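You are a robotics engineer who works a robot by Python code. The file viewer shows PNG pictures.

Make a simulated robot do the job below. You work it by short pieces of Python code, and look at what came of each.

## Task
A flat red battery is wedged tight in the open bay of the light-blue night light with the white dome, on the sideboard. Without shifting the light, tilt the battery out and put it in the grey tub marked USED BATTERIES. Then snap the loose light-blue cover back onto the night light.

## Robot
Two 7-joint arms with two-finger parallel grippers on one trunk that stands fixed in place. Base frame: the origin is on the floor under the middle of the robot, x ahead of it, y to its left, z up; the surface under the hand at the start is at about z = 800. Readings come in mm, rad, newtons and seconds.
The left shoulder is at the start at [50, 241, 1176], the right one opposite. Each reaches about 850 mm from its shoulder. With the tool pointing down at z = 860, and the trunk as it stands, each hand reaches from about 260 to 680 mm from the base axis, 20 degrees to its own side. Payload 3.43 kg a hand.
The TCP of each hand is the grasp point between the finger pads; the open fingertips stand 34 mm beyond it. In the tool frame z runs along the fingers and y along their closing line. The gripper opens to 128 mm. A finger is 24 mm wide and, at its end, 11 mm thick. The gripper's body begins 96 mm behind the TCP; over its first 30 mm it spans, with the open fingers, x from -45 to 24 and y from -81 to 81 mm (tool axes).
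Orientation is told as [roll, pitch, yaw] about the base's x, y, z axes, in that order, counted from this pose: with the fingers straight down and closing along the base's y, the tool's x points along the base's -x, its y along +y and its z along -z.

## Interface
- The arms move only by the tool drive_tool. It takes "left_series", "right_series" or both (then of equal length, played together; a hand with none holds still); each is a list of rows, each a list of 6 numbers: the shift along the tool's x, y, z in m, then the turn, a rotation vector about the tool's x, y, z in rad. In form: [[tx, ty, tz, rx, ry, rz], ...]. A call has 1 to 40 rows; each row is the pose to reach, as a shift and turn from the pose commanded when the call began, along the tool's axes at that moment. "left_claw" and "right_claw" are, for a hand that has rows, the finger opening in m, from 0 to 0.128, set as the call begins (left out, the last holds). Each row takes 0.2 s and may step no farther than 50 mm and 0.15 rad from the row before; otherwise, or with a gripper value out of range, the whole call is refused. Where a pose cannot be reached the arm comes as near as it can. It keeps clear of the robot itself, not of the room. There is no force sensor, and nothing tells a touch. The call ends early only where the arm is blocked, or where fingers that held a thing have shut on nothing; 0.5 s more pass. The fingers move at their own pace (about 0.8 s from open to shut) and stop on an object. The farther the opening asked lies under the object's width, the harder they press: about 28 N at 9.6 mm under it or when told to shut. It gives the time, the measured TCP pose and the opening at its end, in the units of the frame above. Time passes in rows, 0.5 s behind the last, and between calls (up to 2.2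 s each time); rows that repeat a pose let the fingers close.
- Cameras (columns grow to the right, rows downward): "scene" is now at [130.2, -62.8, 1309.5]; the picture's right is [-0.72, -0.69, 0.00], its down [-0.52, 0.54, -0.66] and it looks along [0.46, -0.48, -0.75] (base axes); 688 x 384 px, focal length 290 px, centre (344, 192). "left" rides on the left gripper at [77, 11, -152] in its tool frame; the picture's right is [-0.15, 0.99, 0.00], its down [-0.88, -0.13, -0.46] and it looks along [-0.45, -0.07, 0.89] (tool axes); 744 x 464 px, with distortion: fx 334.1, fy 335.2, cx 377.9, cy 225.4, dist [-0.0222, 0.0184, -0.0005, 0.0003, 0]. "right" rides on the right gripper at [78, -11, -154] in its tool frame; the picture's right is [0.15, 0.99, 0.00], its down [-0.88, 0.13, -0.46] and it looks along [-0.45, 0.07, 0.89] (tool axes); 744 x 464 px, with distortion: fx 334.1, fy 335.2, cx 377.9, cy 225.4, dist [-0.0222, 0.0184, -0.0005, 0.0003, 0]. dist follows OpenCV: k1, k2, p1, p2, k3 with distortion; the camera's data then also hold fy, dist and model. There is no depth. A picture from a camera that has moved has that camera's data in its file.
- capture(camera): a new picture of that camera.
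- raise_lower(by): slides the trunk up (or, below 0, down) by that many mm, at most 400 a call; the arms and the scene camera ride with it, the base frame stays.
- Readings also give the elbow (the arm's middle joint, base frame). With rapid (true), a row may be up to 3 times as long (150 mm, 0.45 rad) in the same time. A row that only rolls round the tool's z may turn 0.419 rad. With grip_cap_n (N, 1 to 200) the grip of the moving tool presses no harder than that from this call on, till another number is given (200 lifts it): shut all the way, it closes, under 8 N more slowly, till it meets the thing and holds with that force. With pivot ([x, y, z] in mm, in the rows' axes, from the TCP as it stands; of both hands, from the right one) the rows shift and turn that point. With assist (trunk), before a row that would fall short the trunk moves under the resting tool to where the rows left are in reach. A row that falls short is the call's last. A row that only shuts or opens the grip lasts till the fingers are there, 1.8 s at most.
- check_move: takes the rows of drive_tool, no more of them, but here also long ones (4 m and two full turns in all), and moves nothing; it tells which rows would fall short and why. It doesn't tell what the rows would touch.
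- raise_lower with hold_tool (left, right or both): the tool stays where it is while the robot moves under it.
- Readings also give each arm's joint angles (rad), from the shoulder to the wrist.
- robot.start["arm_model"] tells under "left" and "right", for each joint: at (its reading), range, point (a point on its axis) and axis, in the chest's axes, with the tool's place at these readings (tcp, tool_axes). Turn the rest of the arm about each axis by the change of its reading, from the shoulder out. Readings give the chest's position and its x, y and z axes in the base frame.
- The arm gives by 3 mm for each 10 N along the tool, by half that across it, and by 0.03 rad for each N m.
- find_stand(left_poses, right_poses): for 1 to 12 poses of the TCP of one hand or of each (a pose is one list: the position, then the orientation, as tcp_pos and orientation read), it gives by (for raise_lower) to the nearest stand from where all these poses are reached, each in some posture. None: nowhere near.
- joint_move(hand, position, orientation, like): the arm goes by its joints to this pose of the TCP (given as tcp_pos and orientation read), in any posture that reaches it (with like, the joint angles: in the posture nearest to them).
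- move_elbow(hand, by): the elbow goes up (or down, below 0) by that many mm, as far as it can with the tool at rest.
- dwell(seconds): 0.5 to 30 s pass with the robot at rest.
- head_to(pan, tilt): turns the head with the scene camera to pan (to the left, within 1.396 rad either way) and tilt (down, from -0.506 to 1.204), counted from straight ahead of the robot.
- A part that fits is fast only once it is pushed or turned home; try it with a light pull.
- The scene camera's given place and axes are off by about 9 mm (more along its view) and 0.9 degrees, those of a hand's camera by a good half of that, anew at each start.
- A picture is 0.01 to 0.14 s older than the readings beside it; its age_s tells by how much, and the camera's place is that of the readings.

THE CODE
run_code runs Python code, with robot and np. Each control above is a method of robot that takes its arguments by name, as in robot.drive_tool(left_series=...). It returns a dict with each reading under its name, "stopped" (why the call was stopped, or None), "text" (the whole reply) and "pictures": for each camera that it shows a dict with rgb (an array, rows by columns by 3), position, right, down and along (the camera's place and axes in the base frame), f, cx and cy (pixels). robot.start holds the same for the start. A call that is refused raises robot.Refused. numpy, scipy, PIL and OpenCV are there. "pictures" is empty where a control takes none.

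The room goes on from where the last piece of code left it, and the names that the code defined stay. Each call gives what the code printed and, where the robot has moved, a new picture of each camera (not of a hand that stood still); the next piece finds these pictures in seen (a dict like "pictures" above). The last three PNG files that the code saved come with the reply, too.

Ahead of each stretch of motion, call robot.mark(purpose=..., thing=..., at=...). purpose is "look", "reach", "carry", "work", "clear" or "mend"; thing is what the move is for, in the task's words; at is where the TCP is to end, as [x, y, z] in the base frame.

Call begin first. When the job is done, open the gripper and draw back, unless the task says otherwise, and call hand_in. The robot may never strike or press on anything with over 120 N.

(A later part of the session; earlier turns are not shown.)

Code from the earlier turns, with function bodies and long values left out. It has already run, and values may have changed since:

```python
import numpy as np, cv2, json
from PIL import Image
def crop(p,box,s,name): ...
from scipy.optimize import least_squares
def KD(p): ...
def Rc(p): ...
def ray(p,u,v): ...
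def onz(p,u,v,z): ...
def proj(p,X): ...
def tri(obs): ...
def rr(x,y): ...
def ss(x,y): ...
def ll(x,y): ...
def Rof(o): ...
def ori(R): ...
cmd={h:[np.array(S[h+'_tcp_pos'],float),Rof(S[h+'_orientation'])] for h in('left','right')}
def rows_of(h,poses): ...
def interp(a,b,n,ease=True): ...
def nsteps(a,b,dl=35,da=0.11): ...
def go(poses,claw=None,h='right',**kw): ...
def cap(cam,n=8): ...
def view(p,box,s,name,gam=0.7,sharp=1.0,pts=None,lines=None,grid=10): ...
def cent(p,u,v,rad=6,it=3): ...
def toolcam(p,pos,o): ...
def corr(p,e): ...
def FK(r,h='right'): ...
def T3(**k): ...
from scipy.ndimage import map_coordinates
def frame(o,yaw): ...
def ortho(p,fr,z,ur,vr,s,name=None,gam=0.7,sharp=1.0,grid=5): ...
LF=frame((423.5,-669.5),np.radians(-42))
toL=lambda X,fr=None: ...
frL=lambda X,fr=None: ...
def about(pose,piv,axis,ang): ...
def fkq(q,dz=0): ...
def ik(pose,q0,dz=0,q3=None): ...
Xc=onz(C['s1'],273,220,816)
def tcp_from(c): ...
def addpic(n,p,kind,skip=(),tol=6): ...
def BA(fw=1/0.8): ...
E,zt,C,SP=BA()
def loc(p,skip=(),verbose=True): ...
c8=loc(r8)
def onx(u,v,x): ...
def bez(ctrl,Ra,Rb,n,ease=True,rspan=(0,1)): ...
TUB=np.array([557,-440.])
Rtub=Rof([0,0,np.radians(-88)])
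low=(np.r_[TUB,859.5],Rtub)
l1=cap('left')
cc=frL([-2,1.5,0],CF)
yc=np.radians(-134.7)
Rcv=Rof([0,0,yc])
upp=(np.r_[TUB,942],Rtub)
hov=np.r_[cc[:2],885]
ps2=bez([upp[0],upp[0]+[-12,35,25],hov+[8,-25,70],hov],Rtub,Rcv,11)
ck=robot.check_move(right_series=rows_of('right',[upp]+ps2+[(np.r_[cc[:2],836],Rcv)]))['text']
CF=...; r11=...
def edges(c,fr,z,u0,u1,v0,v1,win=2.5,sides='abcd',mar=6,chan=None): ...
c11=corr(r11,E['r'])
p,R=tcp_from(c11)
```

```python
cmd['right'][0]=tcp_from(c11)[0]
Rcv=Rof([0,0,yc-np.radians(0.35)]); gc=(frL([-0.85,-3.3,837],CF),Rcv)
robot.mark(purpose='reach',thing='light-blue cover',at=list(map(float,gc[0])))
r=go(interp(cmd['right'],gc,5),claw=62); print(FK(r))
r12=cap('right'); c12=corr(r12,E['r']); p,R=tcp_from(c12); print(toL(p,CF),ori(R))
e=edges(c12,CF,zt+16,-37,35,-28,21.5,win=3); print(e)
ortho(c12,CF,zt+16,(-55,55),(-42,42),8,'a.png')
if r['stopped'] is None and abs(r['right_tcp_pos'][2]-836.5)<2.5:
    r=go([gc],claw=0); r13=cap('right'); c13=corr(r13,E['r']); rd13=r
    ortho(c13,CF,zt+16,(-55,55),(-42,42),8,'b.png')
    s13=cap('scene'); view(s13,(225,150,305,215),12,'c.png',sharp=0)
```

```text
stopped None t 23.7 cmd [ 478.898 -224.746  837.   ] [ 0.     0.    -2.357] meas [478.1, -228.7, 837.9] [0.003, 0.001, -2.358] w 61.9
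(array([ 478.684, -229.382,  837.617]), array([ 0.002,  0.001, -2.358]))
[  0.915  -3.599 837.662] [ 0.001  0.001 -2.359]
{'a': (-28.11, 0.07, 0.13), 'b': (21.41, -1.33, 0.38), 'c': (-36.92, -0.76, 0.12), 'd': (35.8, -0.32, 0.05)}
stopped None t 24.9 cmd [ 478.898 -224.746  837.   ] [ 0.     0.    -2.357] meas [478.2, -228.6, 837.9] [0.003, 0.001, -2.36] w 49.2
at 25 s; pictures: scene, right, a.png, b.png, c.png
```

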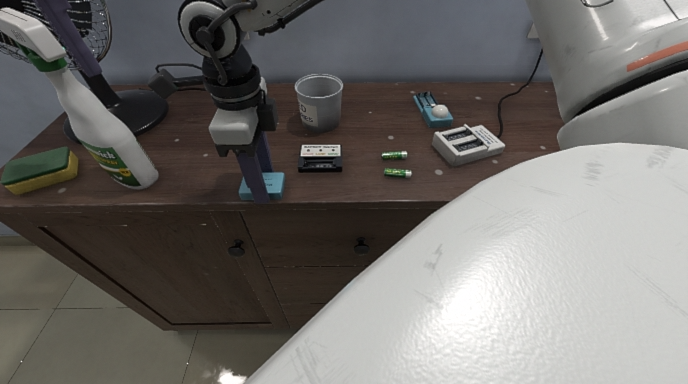

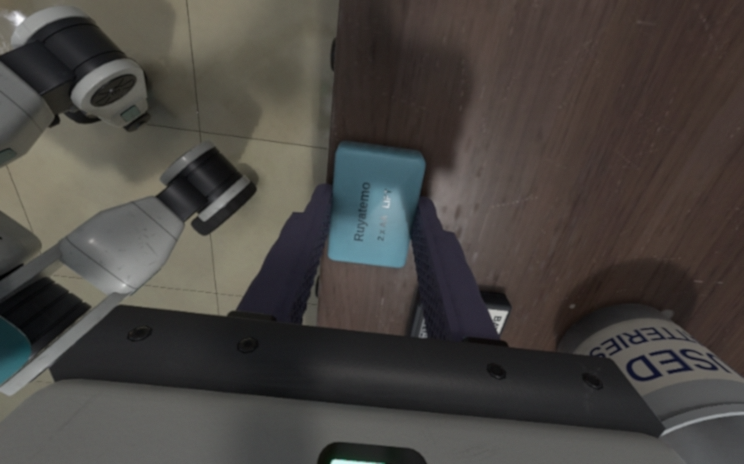

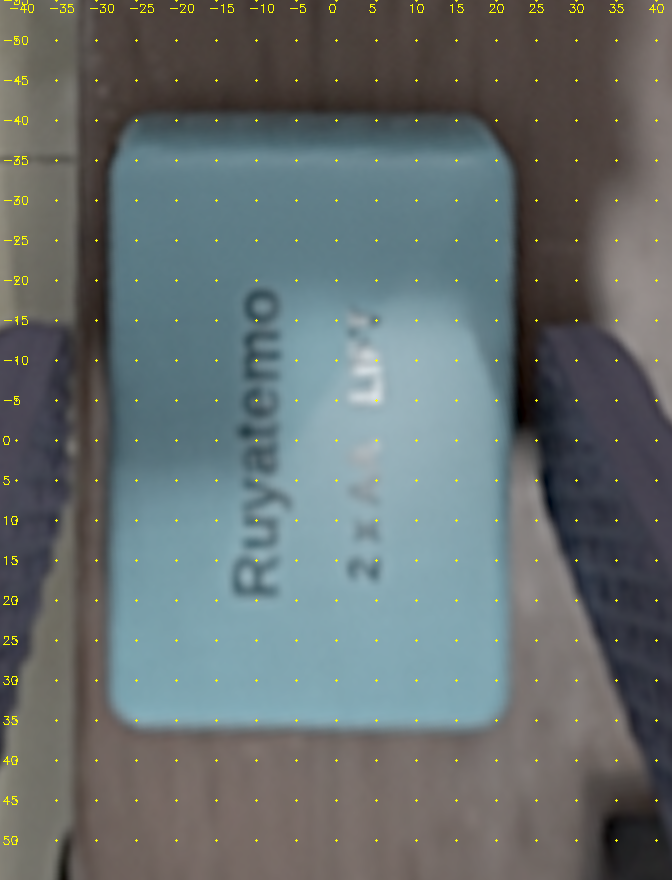

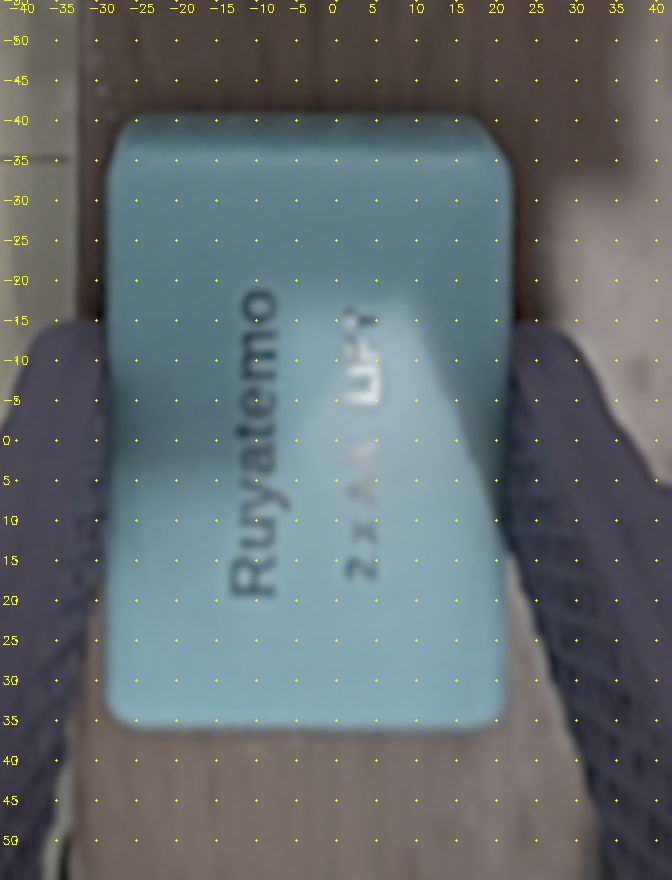

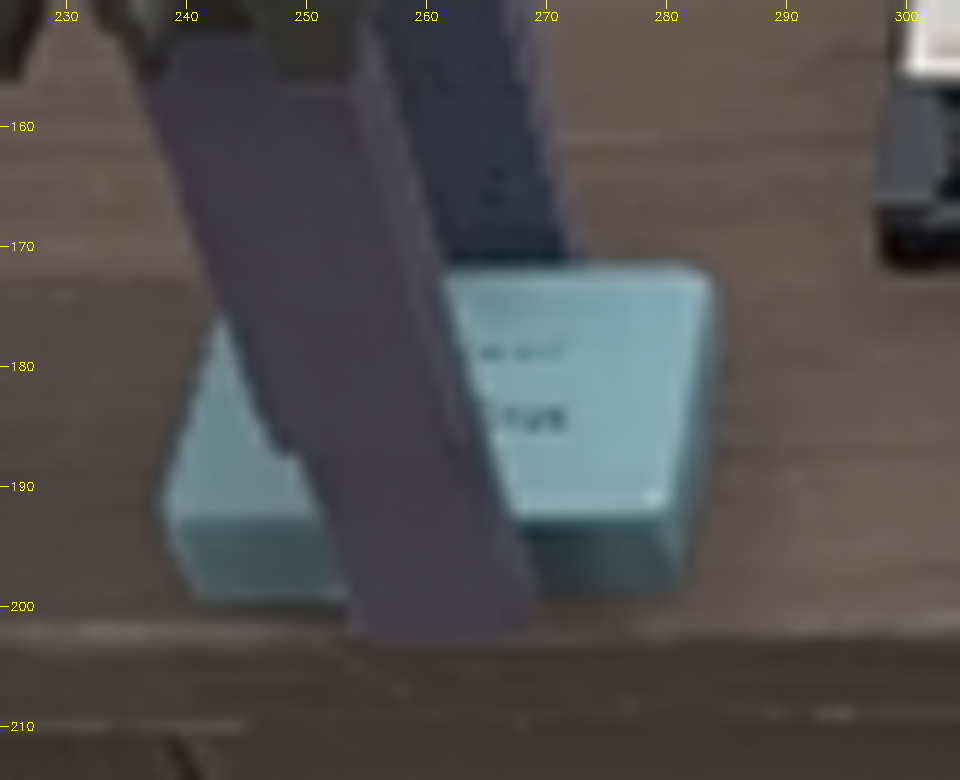

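```python
L2=frame(frL([0.3,1.3,0]),np.radians(-42+3.0))
print(edges(c8,L2,zt+22,-85,-37,-25,25,sides='ab',mar=4),edges(c8,L2,zt+6,-12,34,-25,25,sides='a',mar=2))
Image.fromarray(np.hstack([ortho(c8,L2,z,(-100,45),(-35,35),7,gam=.55) for z in(zt+6,zt+22)])).save('a.png')
Rp=Rof([0,0,np.radians(-39)]); hv=frL([1.5,0,880],L2)
cmd['right'][0]=tcp_from(c13)[0]; p0=cmd['right'][0]
ps=bez([p0,p0+[0,0,110],[410,-380,950],hv+[-15,40,90],hv],Rcv,Rp,18,rspan=(0.1,0.92))
print([(p+39*R[:,2]).round() for p,R in ps], max(np.linalg.norm(ps[i+1][0]-ps[i][0]) for i in range(len(ps)-1)))
ck=robot.check_move(right_series=rows_of('right',ps+[(hv-[0,0,46],Rp)]))['text']; print(ck)
if 'every row is in reach' in ck:
    robot.mark(purpose='carry',thing='light-blue cover',at=[float(hv[0]),float(hv[1]),844.])
    r=go(ps); print(FK(r),r['right_joint angles'])
    r14=cap('right'); c14=loc(r14,skip=(2,)); s14=cap('scene')
    Image.fromarray(np.hstack([ortho(c14,L2,z,(-100,45),(-35,35),7,gam=.55) for z in(zt+14,zt+22)])).save('b.png')
    view(r14,(300,100,460,280),6,'c.png',gam=.55)
```

```text
{'a': (-26.28, -0.07, 0.1), 'b': (25.01, -0.3, 0.06)} {'a': (-26.49, -0.32, 0.08)}
[array([ 477., -227.,  812.]), array([ 476., -231.,  827.]), array([ 473., -239.,  843.]), array([ 468., -252.,  858.]), array([ 462., -272.,  872.]), array([ 455., -299.,  883.]), array([ 447., -332.,  893.]), array([ 439., -370.,  900.]), array([ 432., -412.,  904.]), array([ 427., -456.,  906.]), array([ 422., -500.,  905.]), array([ 420., -542.,  901.]), array([ 419., -579.,  895.]), array([ 419., -610.,  886.]), array([ 420., -634.,  876.]), array([ 422., -652.,  864.]), array([ 424., -663.,  852.]), array([ 426., -670.,  841.])] 44.497002994456054
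every row is in reach
stopped None t 29.1 cmd [ 425.759 -669.679  880.   ] [ 0.     0.    -0.681] meas [429.0, -669.9, 881.6] [0.002, -0.001, -0.677] w 49.2
(array([ 429.446, -670.581,  881.806]), array([ 0.002, -0.002, -0.675])) [-0.96, 1.97, 0.695, 0.826, -1.199, 1.506, -2.925]
spots [0, 1, 4, 5, 6, 8] maxres px 0.06951981894042092 tcp [ 426.344 -671.107  882.857] [ 0.    -0.001 -0.678] tip L [  3.229   0.723 848.857]
at 29 s; pictures: scene, right, a.png, b.png, c.png
```

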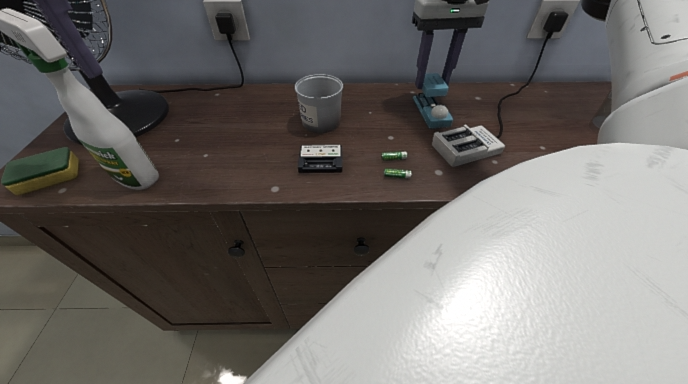

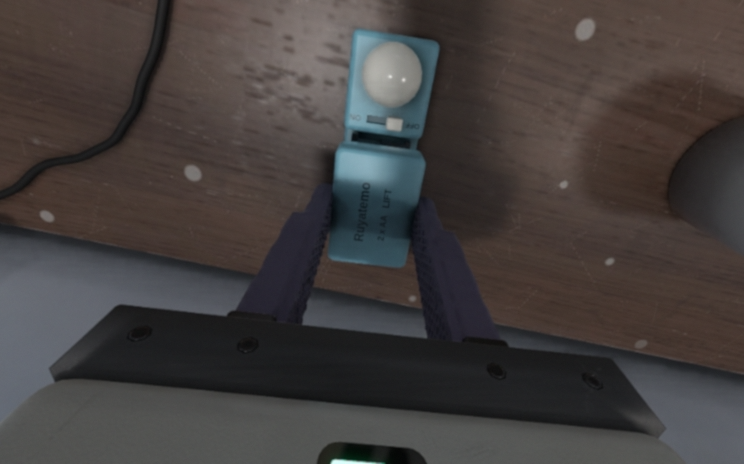

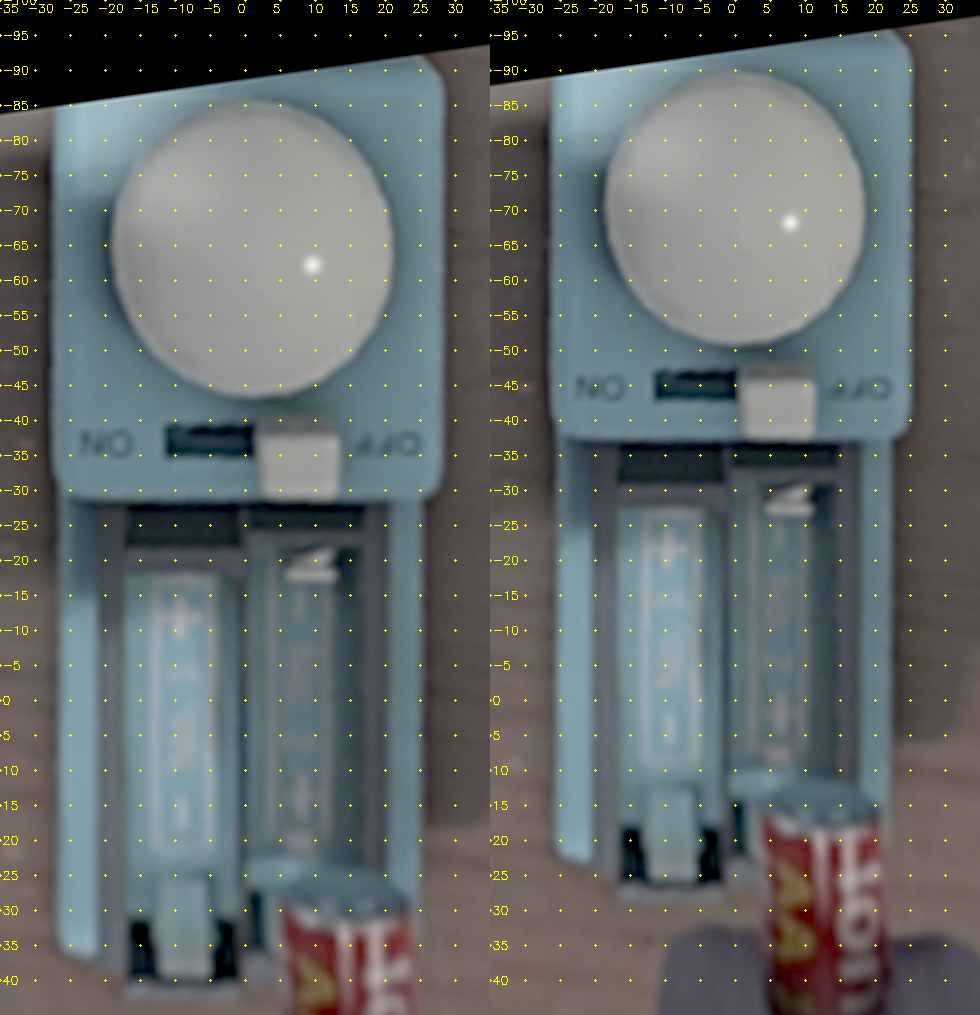

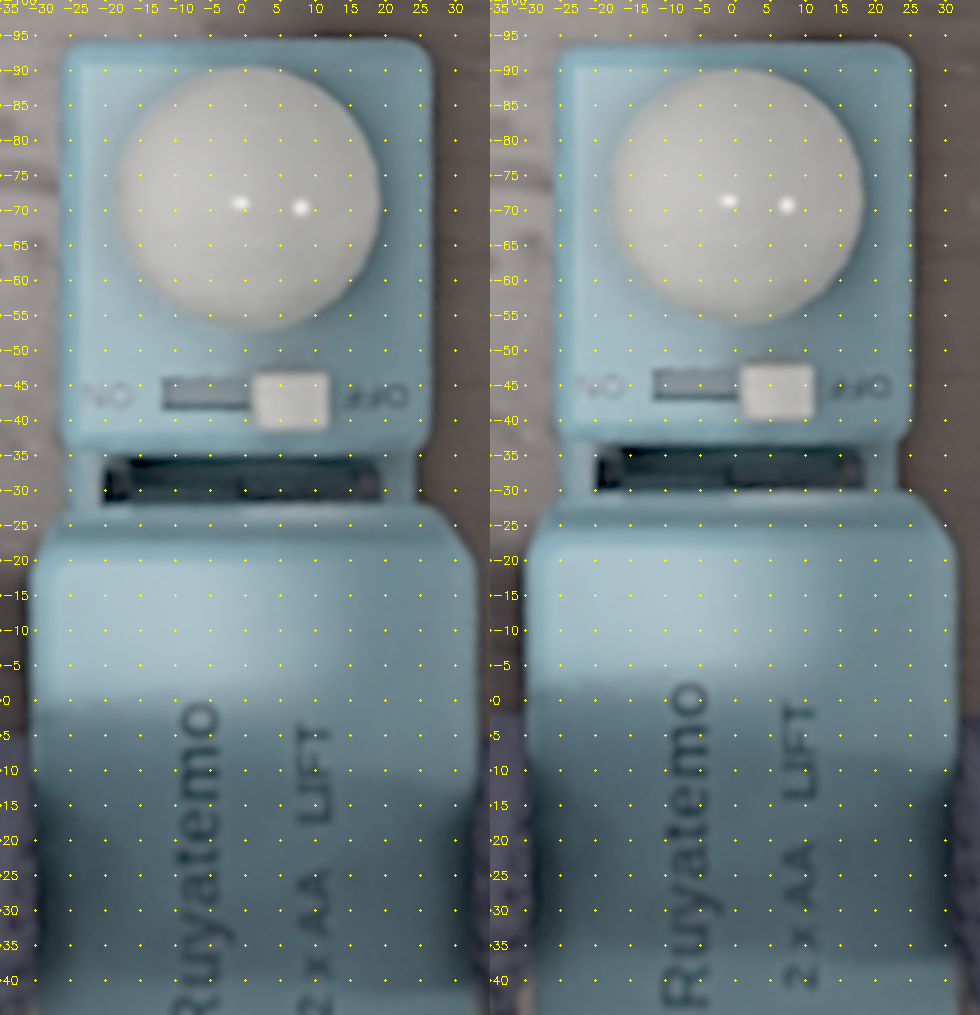

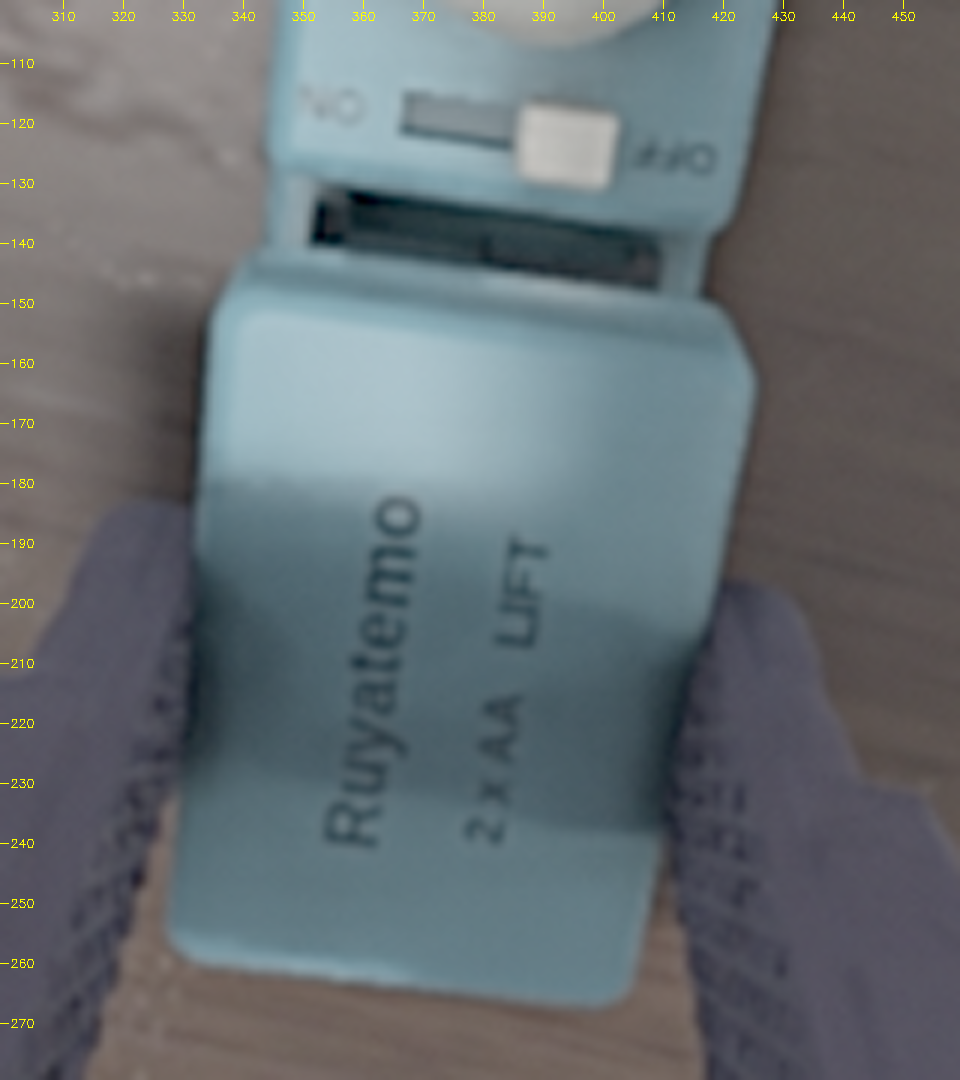

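```python
p,R=tcp_from(c14); print('tcp',toL(p,L2),np.degrees(ori(R)))
print('head',edges(c14,L2,zt+22,-93.8,-36.5,-25.7,25.3,sides='abcd',mar=8))
print('cover top',edges(c14,L2,p[2]-23.3,-35,38,-25.7,24.7,sides='abd'),edges(c14,L2,p[2]-23.3,-35,-12,-25.7,24.7,sides='ab',mar=5),edges(c14,L2,p[2]-23.3,18,38,-25.7,24.7,sides='ab',mar=5))
print('cover bottom',edges(c14,L2,p[2]-39.3,-35,38,-25.7,24.7,sides='c',mar=10))
Image.fromarray(np.hstack([ortho(c14,L2,z,(-50,45),(-32,32),10,gam=.55) for z in(p[2]-23.3,p[2]-39.3)])).save('a.png')
ortho(c8,L2,zt+6,(-40,45),(-32,32),12,'b.png',gam=.55)
print(np.abs(r14['fl']-r13['fl'])[180:245,350:372].mean(), cv2.phaseCorrelate(r14['fl'][178:246,348:375,1].copy(),r13['fl'][178:246,348:375,1].copy()))
view(s14,(402,62,462,132),14,'c.png',sharp=0,gam=.55)
```

```text
tcp [  2.854  -0.742 882.857] [  0.02   -0.07  -38.839]
head {'a': (-25.13, -0.23, 0.29), 'b': (25.21, -0.17, 0.05), 'c': (-93.7, 1.26, 0.12), 'd': (-36.79, -0.12, 0.08)}
cover top {'a': (-25.31, -0.19, 1.24), 'b': (23.85, -0.02, 0.8), 'd': (38.31, 0.43, 0.06)} {'a': (-25.95, 0.53, 0.02), 'b': (24.31, -0.2, 0.03)} {'a': (-26.75, 8.37, 0.51), 'b': (24.58, -0.04, 0.02)}
cover bottom {'c': (-35.1, 0.46, 0.05)}
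48.39055944055944 ((0.4919591882240617, 0.07623878256877248), 0.45218566607122207)
at 29 s; pictures: a.png, b.png, c.png
```

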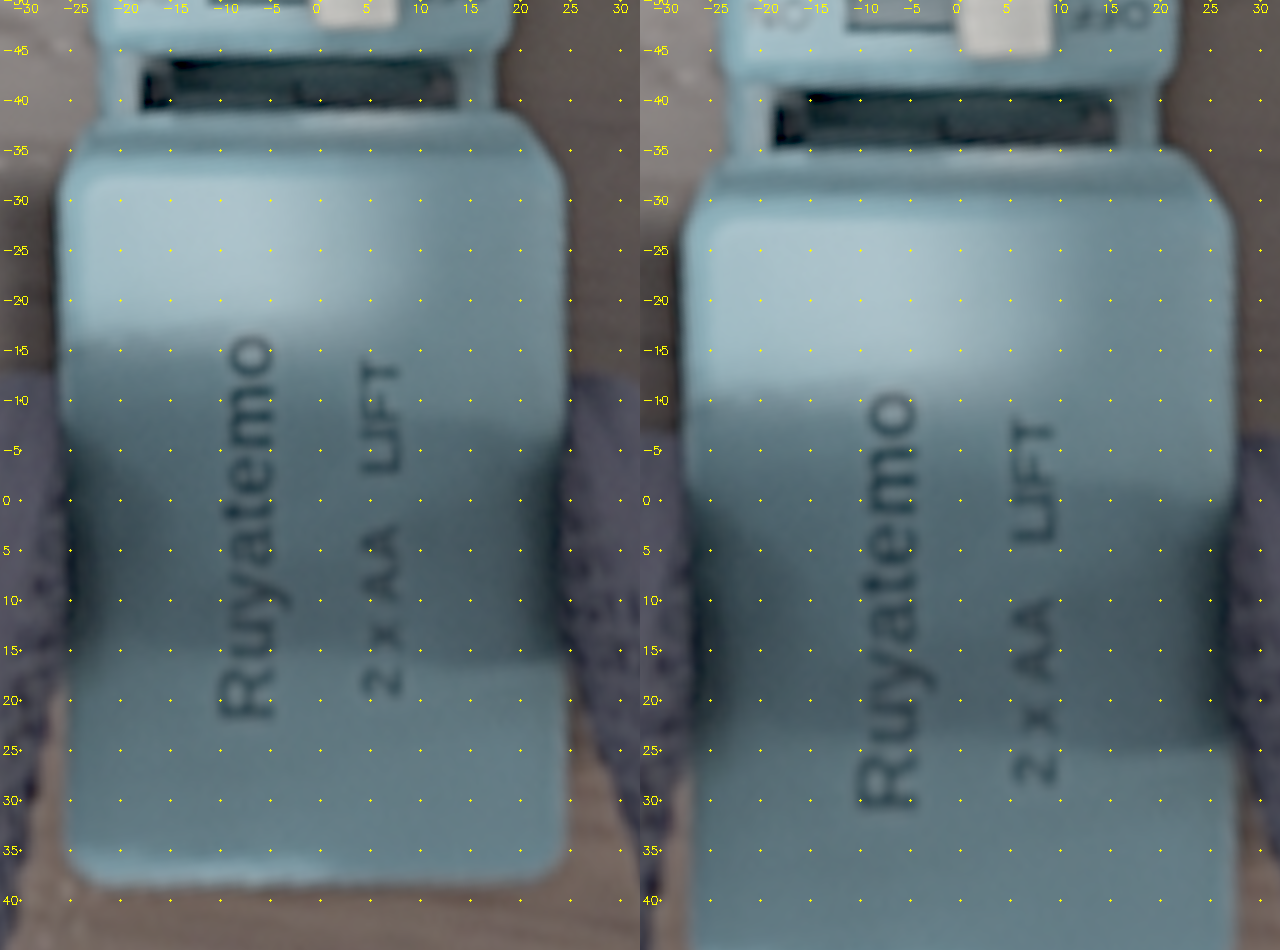

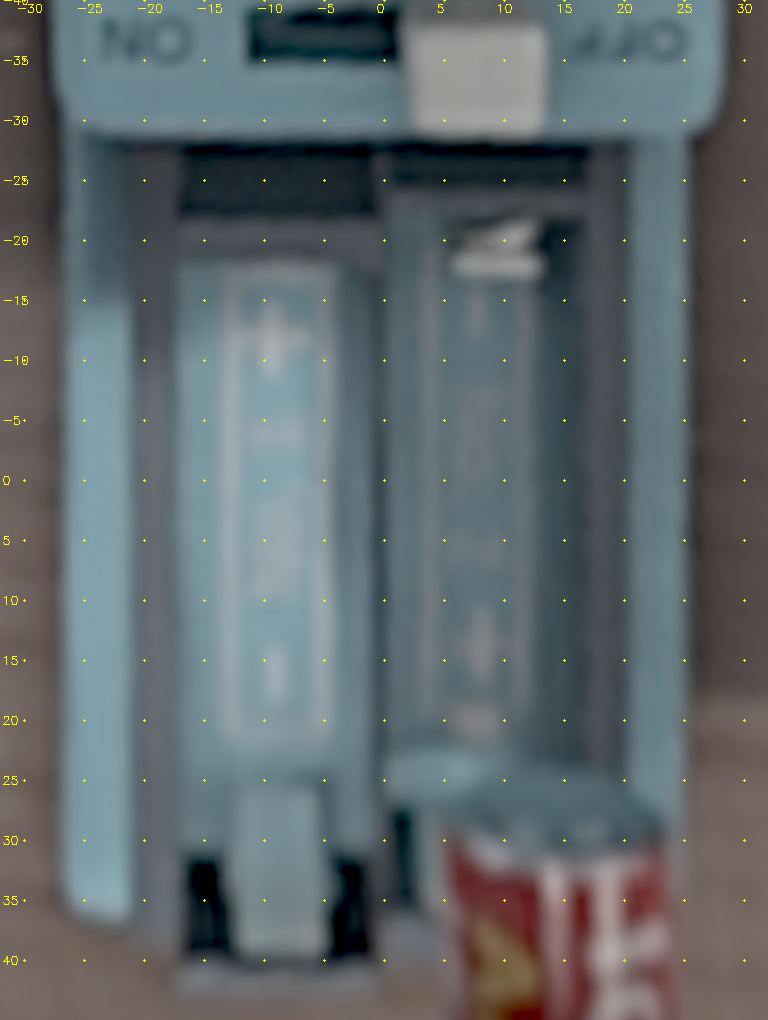

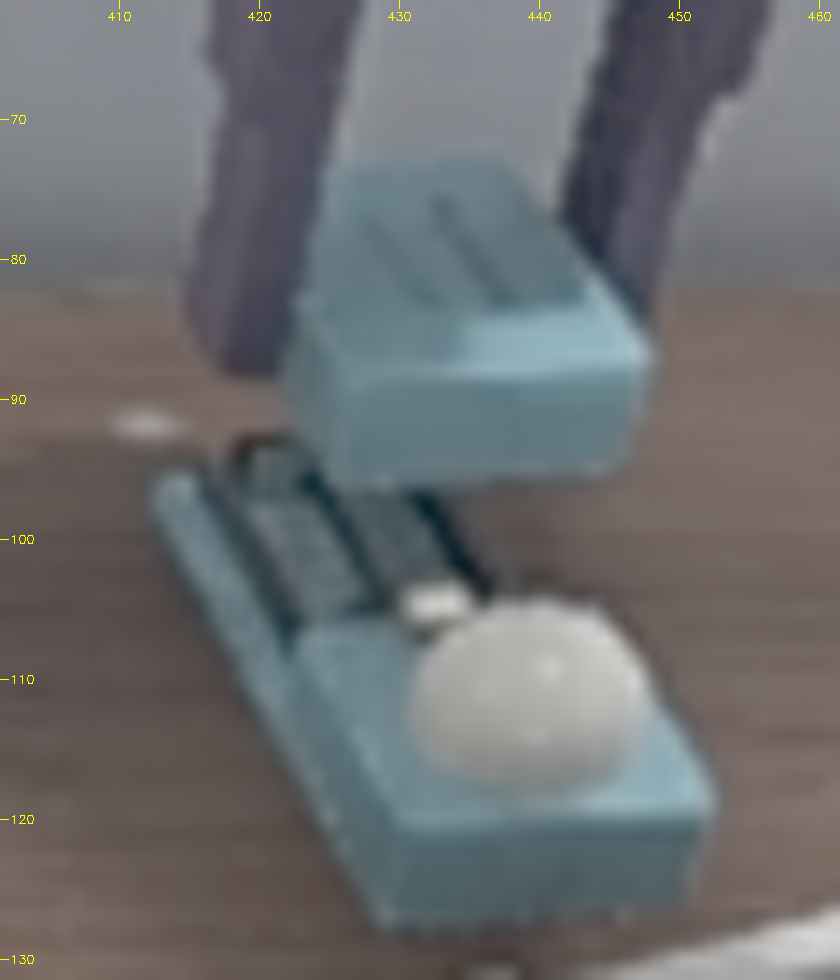

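```python
cmd['right'][0]=tcp_from(c14)[0]
Rp=Rof([0,0,np.radians(-39.45)]); t1=(frL([2.4,-0.3,861.5],L2),Rp)
robot.mark(purpose='carry',thing='light-blue cover',at=[float(t1[0][0]),float(t1[0][1]),844.])
r=go(interp(cmd['right'],t1,3)); print(FK(r),r['right_joint angles'])
r15=cap('right'); c15=loc(r15,skip=(2,3))
def rep(c):
    p,R=tcp_from(c); print('tcp',toL(p,L2),np.degrees(ori(R)))
    print('head',edges(c,L2,zt+22,-93.8,-36.5,-25.7,25.3,sides='abc',mar=8))
    print('cover top',edges(c,L2,p[2]-23.3,-35,38,-25.7,24.7,sides='d'),edges(c,L2,p[2]-23.3,-35,-12,-25.7,24.7,sides='ab',mar=5),edges(c,L2,p[2]-23.3,18,38,-25.7,24.7,sides='b',mar=5))
rep(c15)
view(r15,(300,100,460,280),6,'a.png',gam=.55)
ortho(c15,L2,zt+22,(-100,45),(-35,35),7,'b.png',gam=.55)
```

```text
stopped None t 30.0 cmd [ 426.269 -670.478  861.5  ] [ 0.     0.    -0.689] meas [428.5, -671.0, 859.0] [0.002, 0.0, -0.686] w 49.2
(array([ 428.931, -670.389,  859.204]), array([ 0.003,  0.   , -0.685])) [-1.004, 1.96, 0.686, 0.841, -1.178, 1.454, -2.913]
spots [0, 1, 4, 5, 6, 8] maxres px 0.11902104774662803 tcp [ 426.367 -670.507  860.169] [ 0.001  0.    -0.686] tip L [  2.795   1.2   826.169]
tcp [  2.494  -0.261 860.169] [  0.05    0.012 -39.282]
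head {'a': (-25.36, -0.7, 0.19), 'b': (25.06, -0.24, 0.04), 'c': (-93.73, 1.11, 0.17)}
cover top {'d': (38.31, -2.46, 0.69)} {'a': (-25.22, -0.52, 0.02), 'b': (25.01, -0.91, 0.03)} {'b': (24.92, -0.48, 0.02)}
at 30 s; pictures: scene, right, a.png, b.png
```

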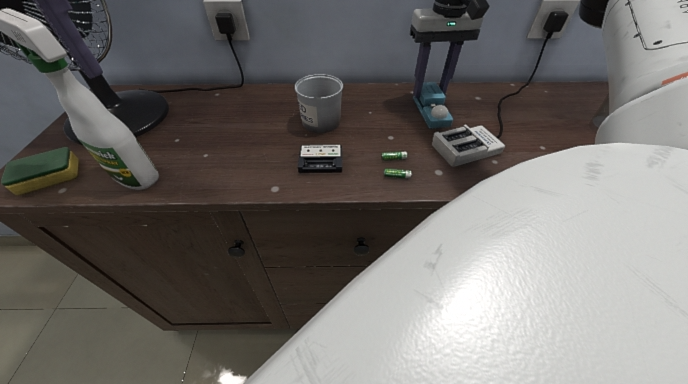

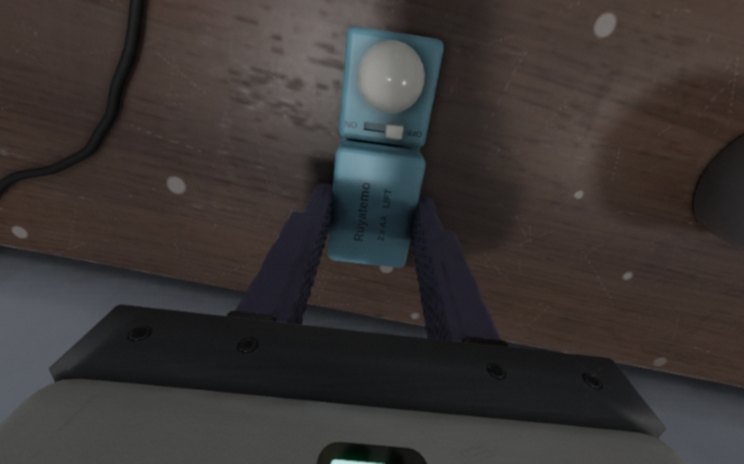

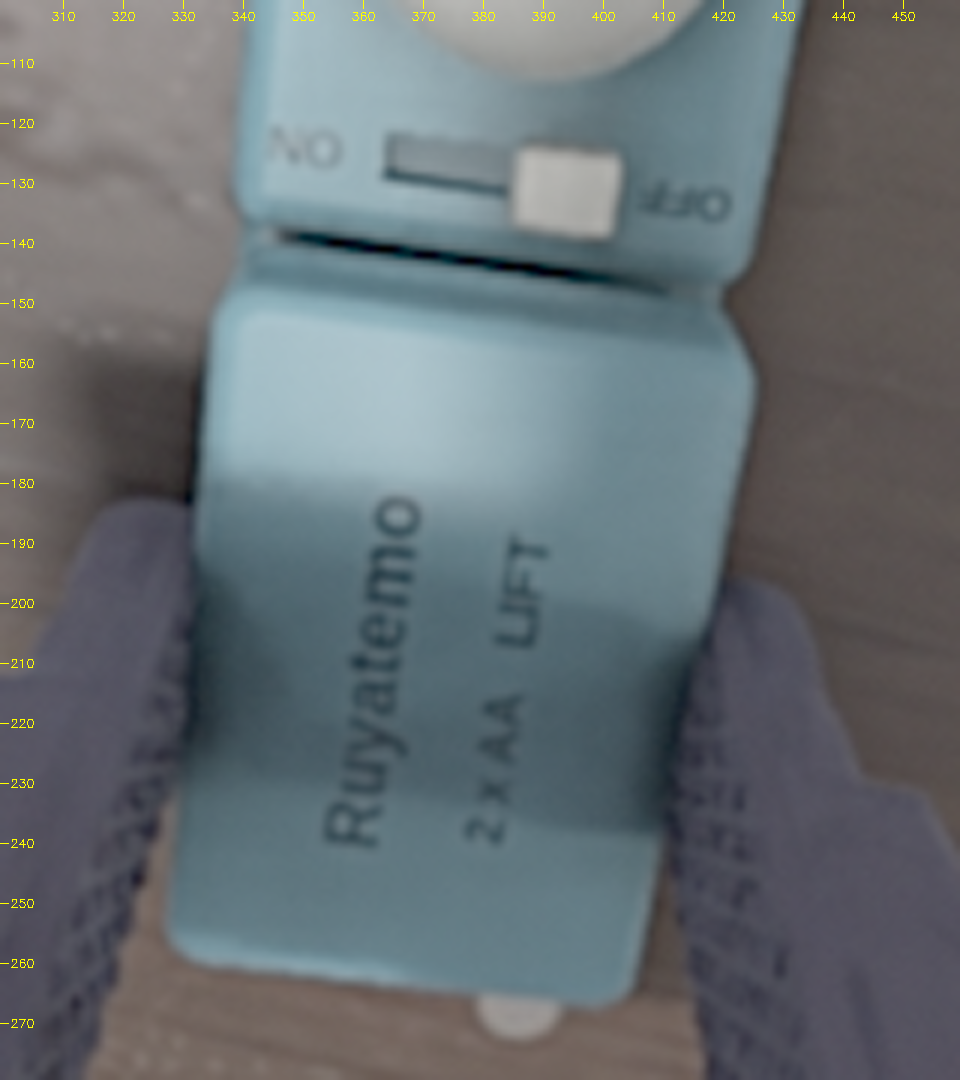

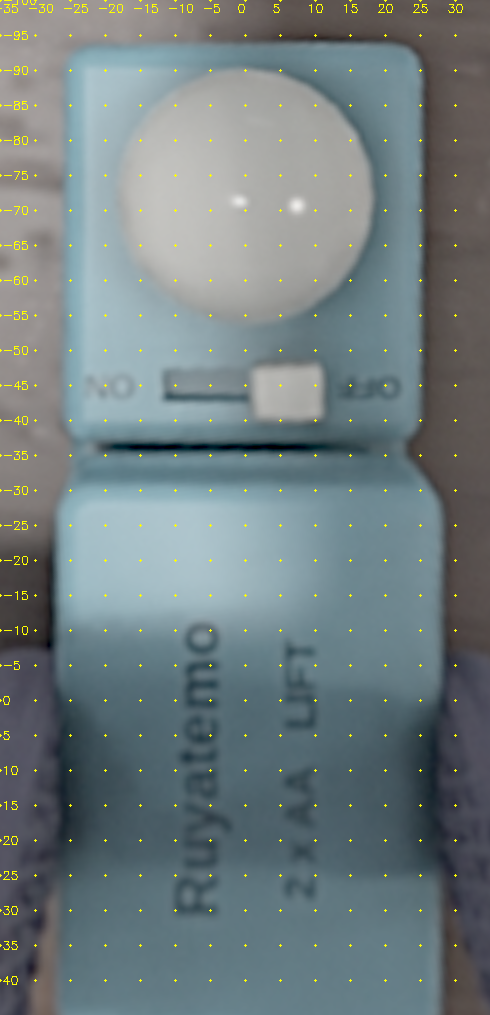

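```python
cmd['right'][0]=tcp_from(c15)[0]
t2=(frL([2.7,-0.45,843.2],L2),Rp)
r=go(interp(cmd['right'],t2,5)); print(FK(r),r['right_joint angles'])
r16=cap('right'); c16=loc(r16,skip=(2,3)); rep(c16); s16=cap('scene')
view(r16,(300,100,460,280),6,'a.png',gam=.55)
ortho(c16,L2,zt+22,(-100,45),(-35,35),7,'b.png',gam=.55)
view(s16,(402,72,462,132),14,'c.png',sharp=0,gam=.55)
```

```text
stopped None t 31.3 cmd [ 426.408 -670.784  843.2  ] [ 0.     0.    -0.689] meas [428.0, -671.1, 849.6] [0.001, 0.002, -0.684] w 49.3
(array([ 429.989, -671.449,  848.858]), array([ 0.002,  0.002, -0.684])) [-1.023, 1.981, 0.63, 0.822, -1.117, 1.415, -2.934]
spots [0, 1, 4, 5, 6] maxres px 0.11309471827007656 tcp [ 426.92  -671.297  849.596] [ 0.001  0.003 -0.684] tip L [  3.633   0.995 815.596]
tcp [  3.422  -0.527 849.596] [  0.08    0.183 -39.174]
head {'a': (-25.41, -0.56, 0.24), 'b': (24.99, -0.18, 0.04), 'c': (-93.63, 1.24, 0.15)}
cover top {'d': (38.5, 0.13, 0.06)} {'a': (-25.49, -1.53, 0.03), 'b': (24.79, -0.76, 0.05)} {'b': (24.66, -0.62, 0.02)}
at 31 s; pictures: scene, right, a.png, b.png, c.png
```

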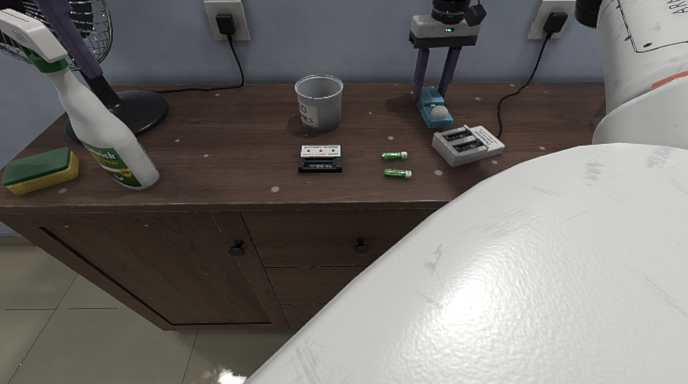

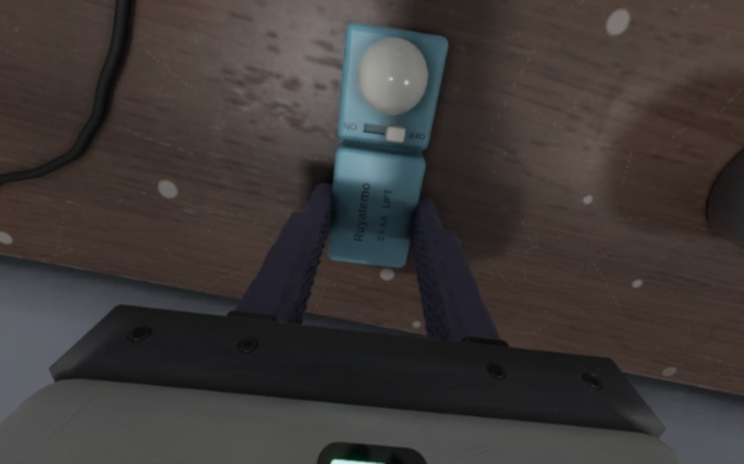

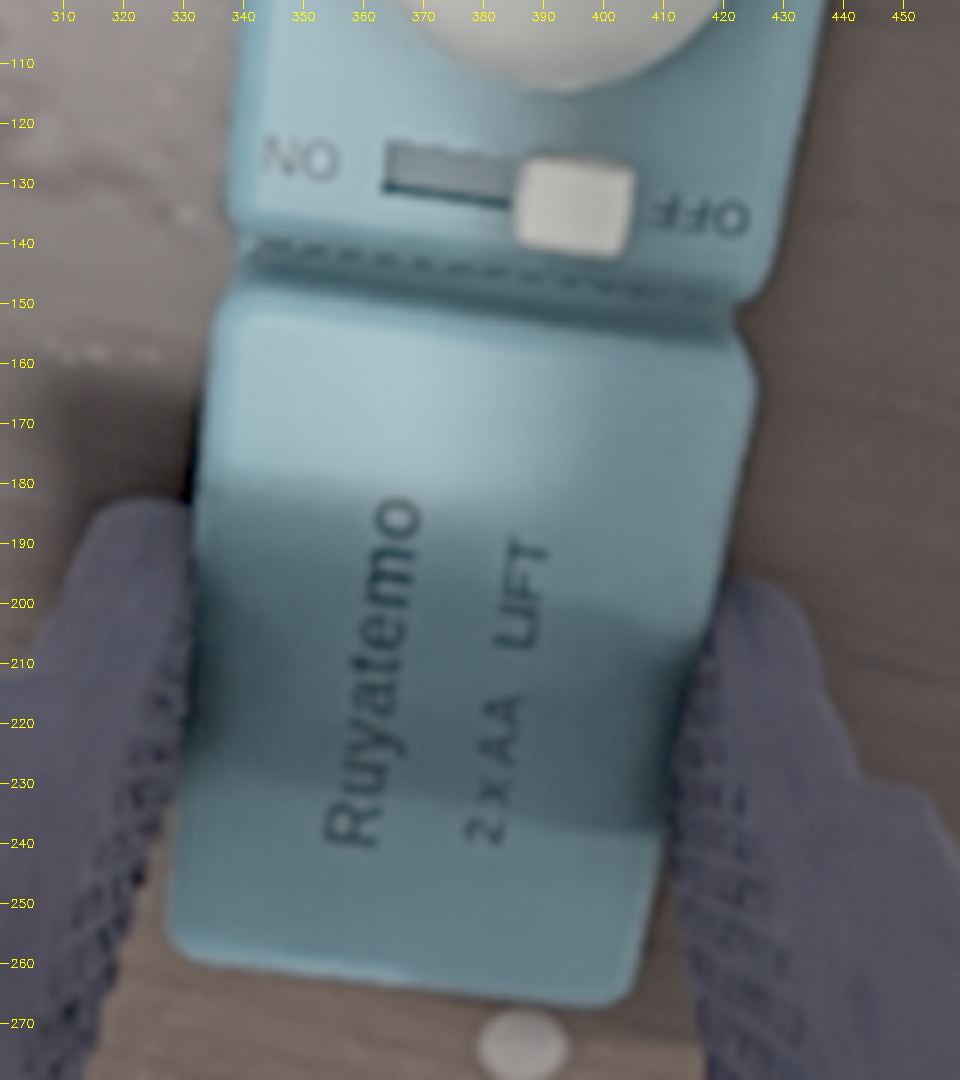

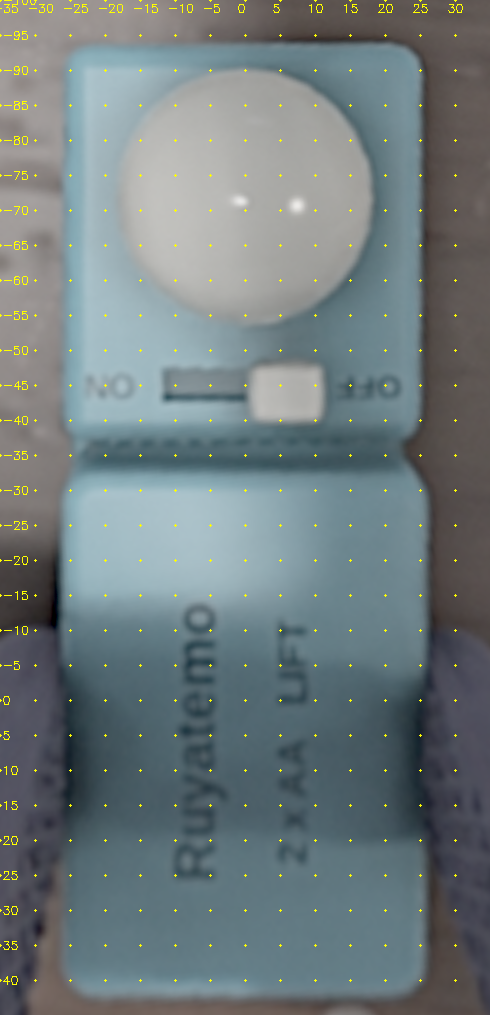

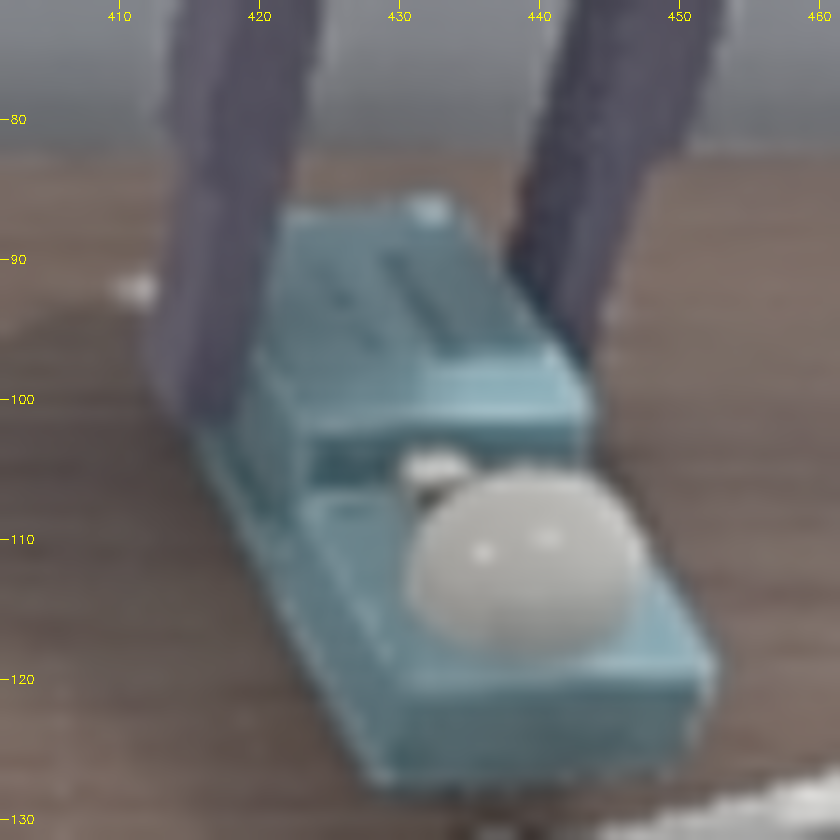

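```python
def locs(p):
    c0=corr(p,E['s']); ob=[]
    for i in(0,1,3,4):
        q=proj(c0,SP[i])[0]; o=cent(p,*q,4,it=5)
        if o is not None and np.linalg.norm(o[0]-q)<2 and o[1]>18: ob.append((SP[i],o[0]))
    f=lambda n:np.r_[((proj(corr(c0,n),[X for X,_ in ob])-np.array([q for _,q in ob]))/0.2).ravel(),n/np.array([1,1,1,.003,.003,.003])]
    o=least_squares(f,np.zeros(6),x_scale='jac'); print(len(ob),np.abs(o.fun).max()); return corr(c0,o.x)
def box(u0,u1,v0,v1,z): return frL([[u0,v0,z],[u0,v1,z],[u1,v1,z],[u1,v0,z],[u0,v0,z]],L2)
for s_,c_,nm in((s14,c14,'a.png'),(s16,c16,'b.png')):
    cs=locs(s_); t=toL(tcp_from(c_)[0],L2)
    Ls=[box(-93.7,-36.3,-25.3,25,820.4),box(-93.7,37.5,-25.3,25,798.4)[:3],box(-36,37.5,-25.3,25,804.4)[1:3],box(t[0]-38,t[0]+35.7,t[1]-25.2,t[1]+25.2,t[2]-23.3),box(t[0]-38,t[0]+35.7,t[1]-25.2,t[1]+25.2,t[2]-39.3)[:3]]
    view(s_,(402,66,462,132),14,nm,sharp=0,gam=.55,lines=[proj(cs,L) for L in Ls])
view(s16,(408,90,436,118),32,'c.png',sharp=0.5,gam=.5)
print(cv2.phaseCorrelate(r15['fl'][178:246,348:395,1].copy(),r16['fl'][178:246,348:395,1].copy()))
```

```text
3 0.24402270803790316
3 0.4560787172823666
((-0.005651931260697296, 0.28874796863361496), 0.9669746233793901)
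at 31 s; pictures: a.png, b.png, c.png
```

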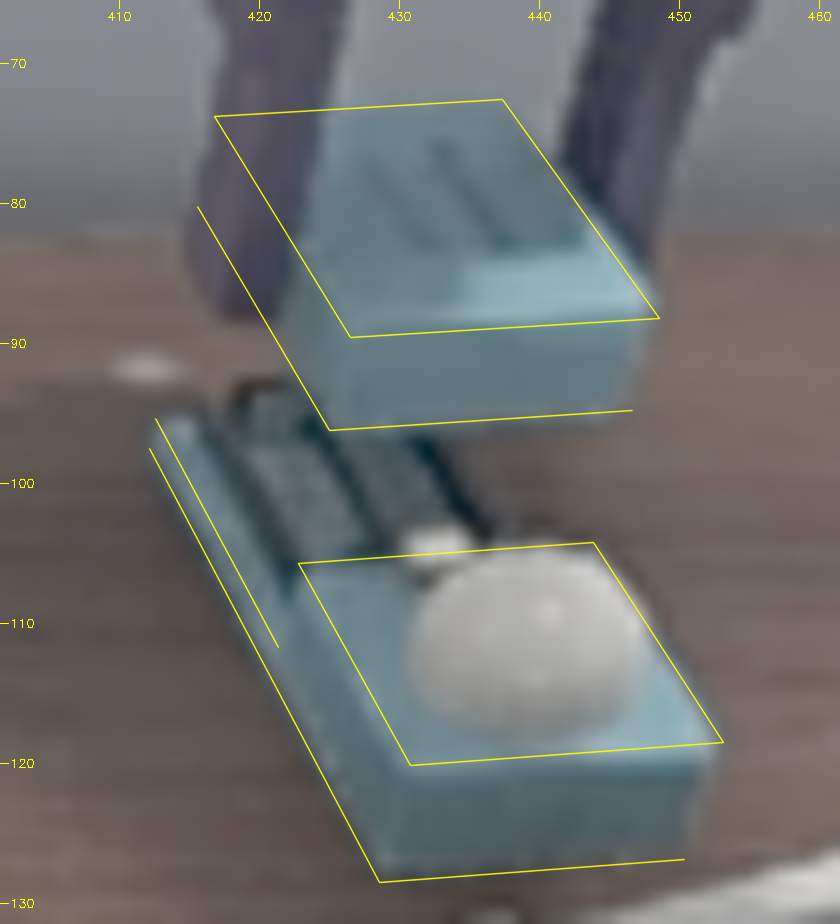

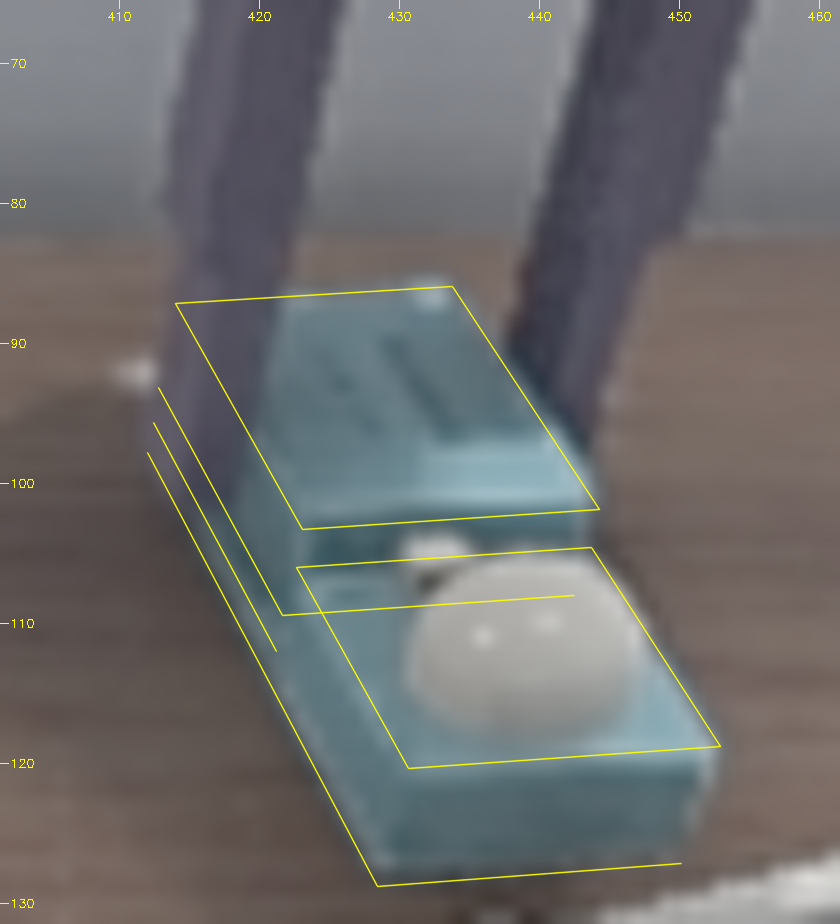

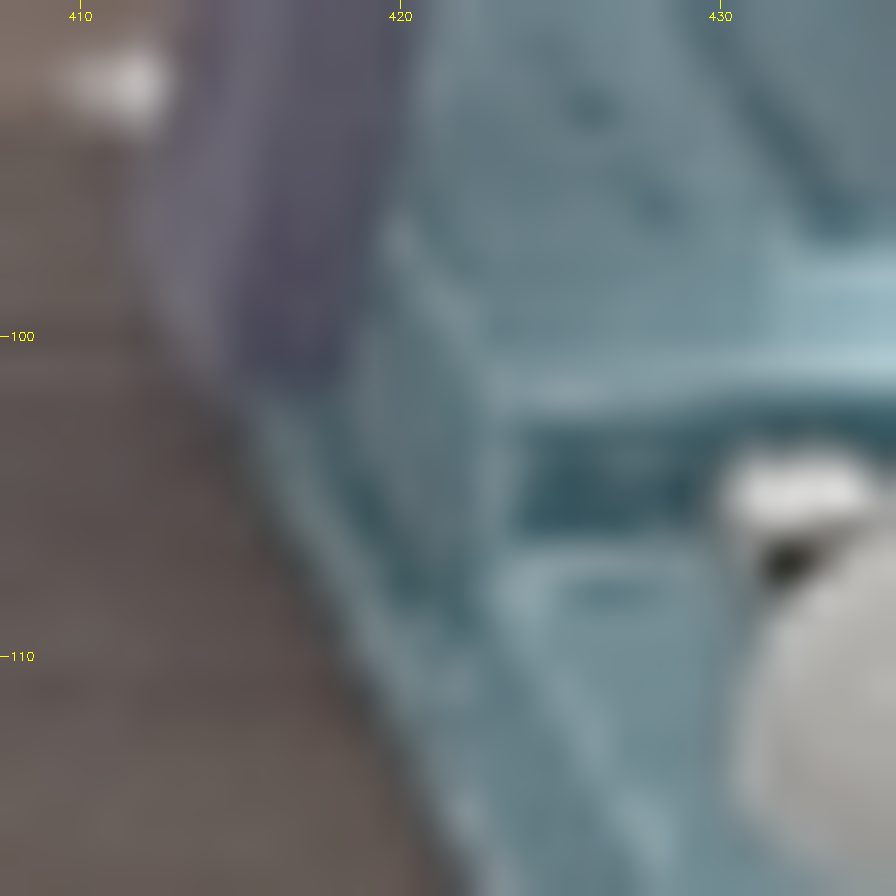

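```python
t3=(frL([2.0,-0.45,838.5],L2),Rp)
robot.mark(purpose='work',thing='light-blue cover',at=[float(t3[0][0]),float(t3[0][1]),844.5])
r=go(interp(cmd['right'],t3,3,ease=False)); print(FK(r),r['right_joint angles'])
r17=cap('right'); c17=loc(r17,skip=(2,3)); rep(c17); s17=cap('scene')
print(cv2.phaseCorrelate(r15['fl'][178:246,348:395,1].copy(),r17['fl'][178:246,348:395,1].copy()))
view(r17,(300,100,460,280),6,'a.png',gam=.55)
view(s17,(402,72,462,132),14,'b.png',sharp=0,gam=.55)
view(s17,(408,90,436,118),32,'c.png',sharp=0.5,gam=.5)
```

```text
stopped None t 32.3 cmd [ 425.864 -670.343  838.5  ] [ 0.     0.    -0.689] meas [428.2, -670.3, 845.2] [0.002, -0.012, -0.685] w 49.2
(array([ 429.169, -670.377,  844.641]), array([ 0.003, -0.012, -0.683])) [-1.007, 1.962, 0.623, 0.86, -1.136, 1.391, -2.915]
spots [0, 1, 4, 5, 6] maxres px 0.15428414172970406 tcp [ 426.717 -670.325  845.64 ] [-0.001 -0.01  -0.684] tip L [  3.272   1.532 811.642]
tcp [  2.651   0.101 845.64 ] [ -0.039  -0.555 -39.211]
head {'a': (-25.18, -0.65, 0.17), 'b': (25.3, -0.27, 0.03), 'c': (-94.24, 1.3, 0.16)}
cover top {'d': (37.5, -0.26, 0.04)} {'a': (-25.18, -1.53, 0.05), 'b': (25.87, -0.95, 0.04)} {'b': (25.05, -1.07, 0.03)}
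((0.18088608349505364, 0.5822760560031739), 0.8436859281492483)
at 32 s; pictures: scene, right, a.png, b.png, c.png
```

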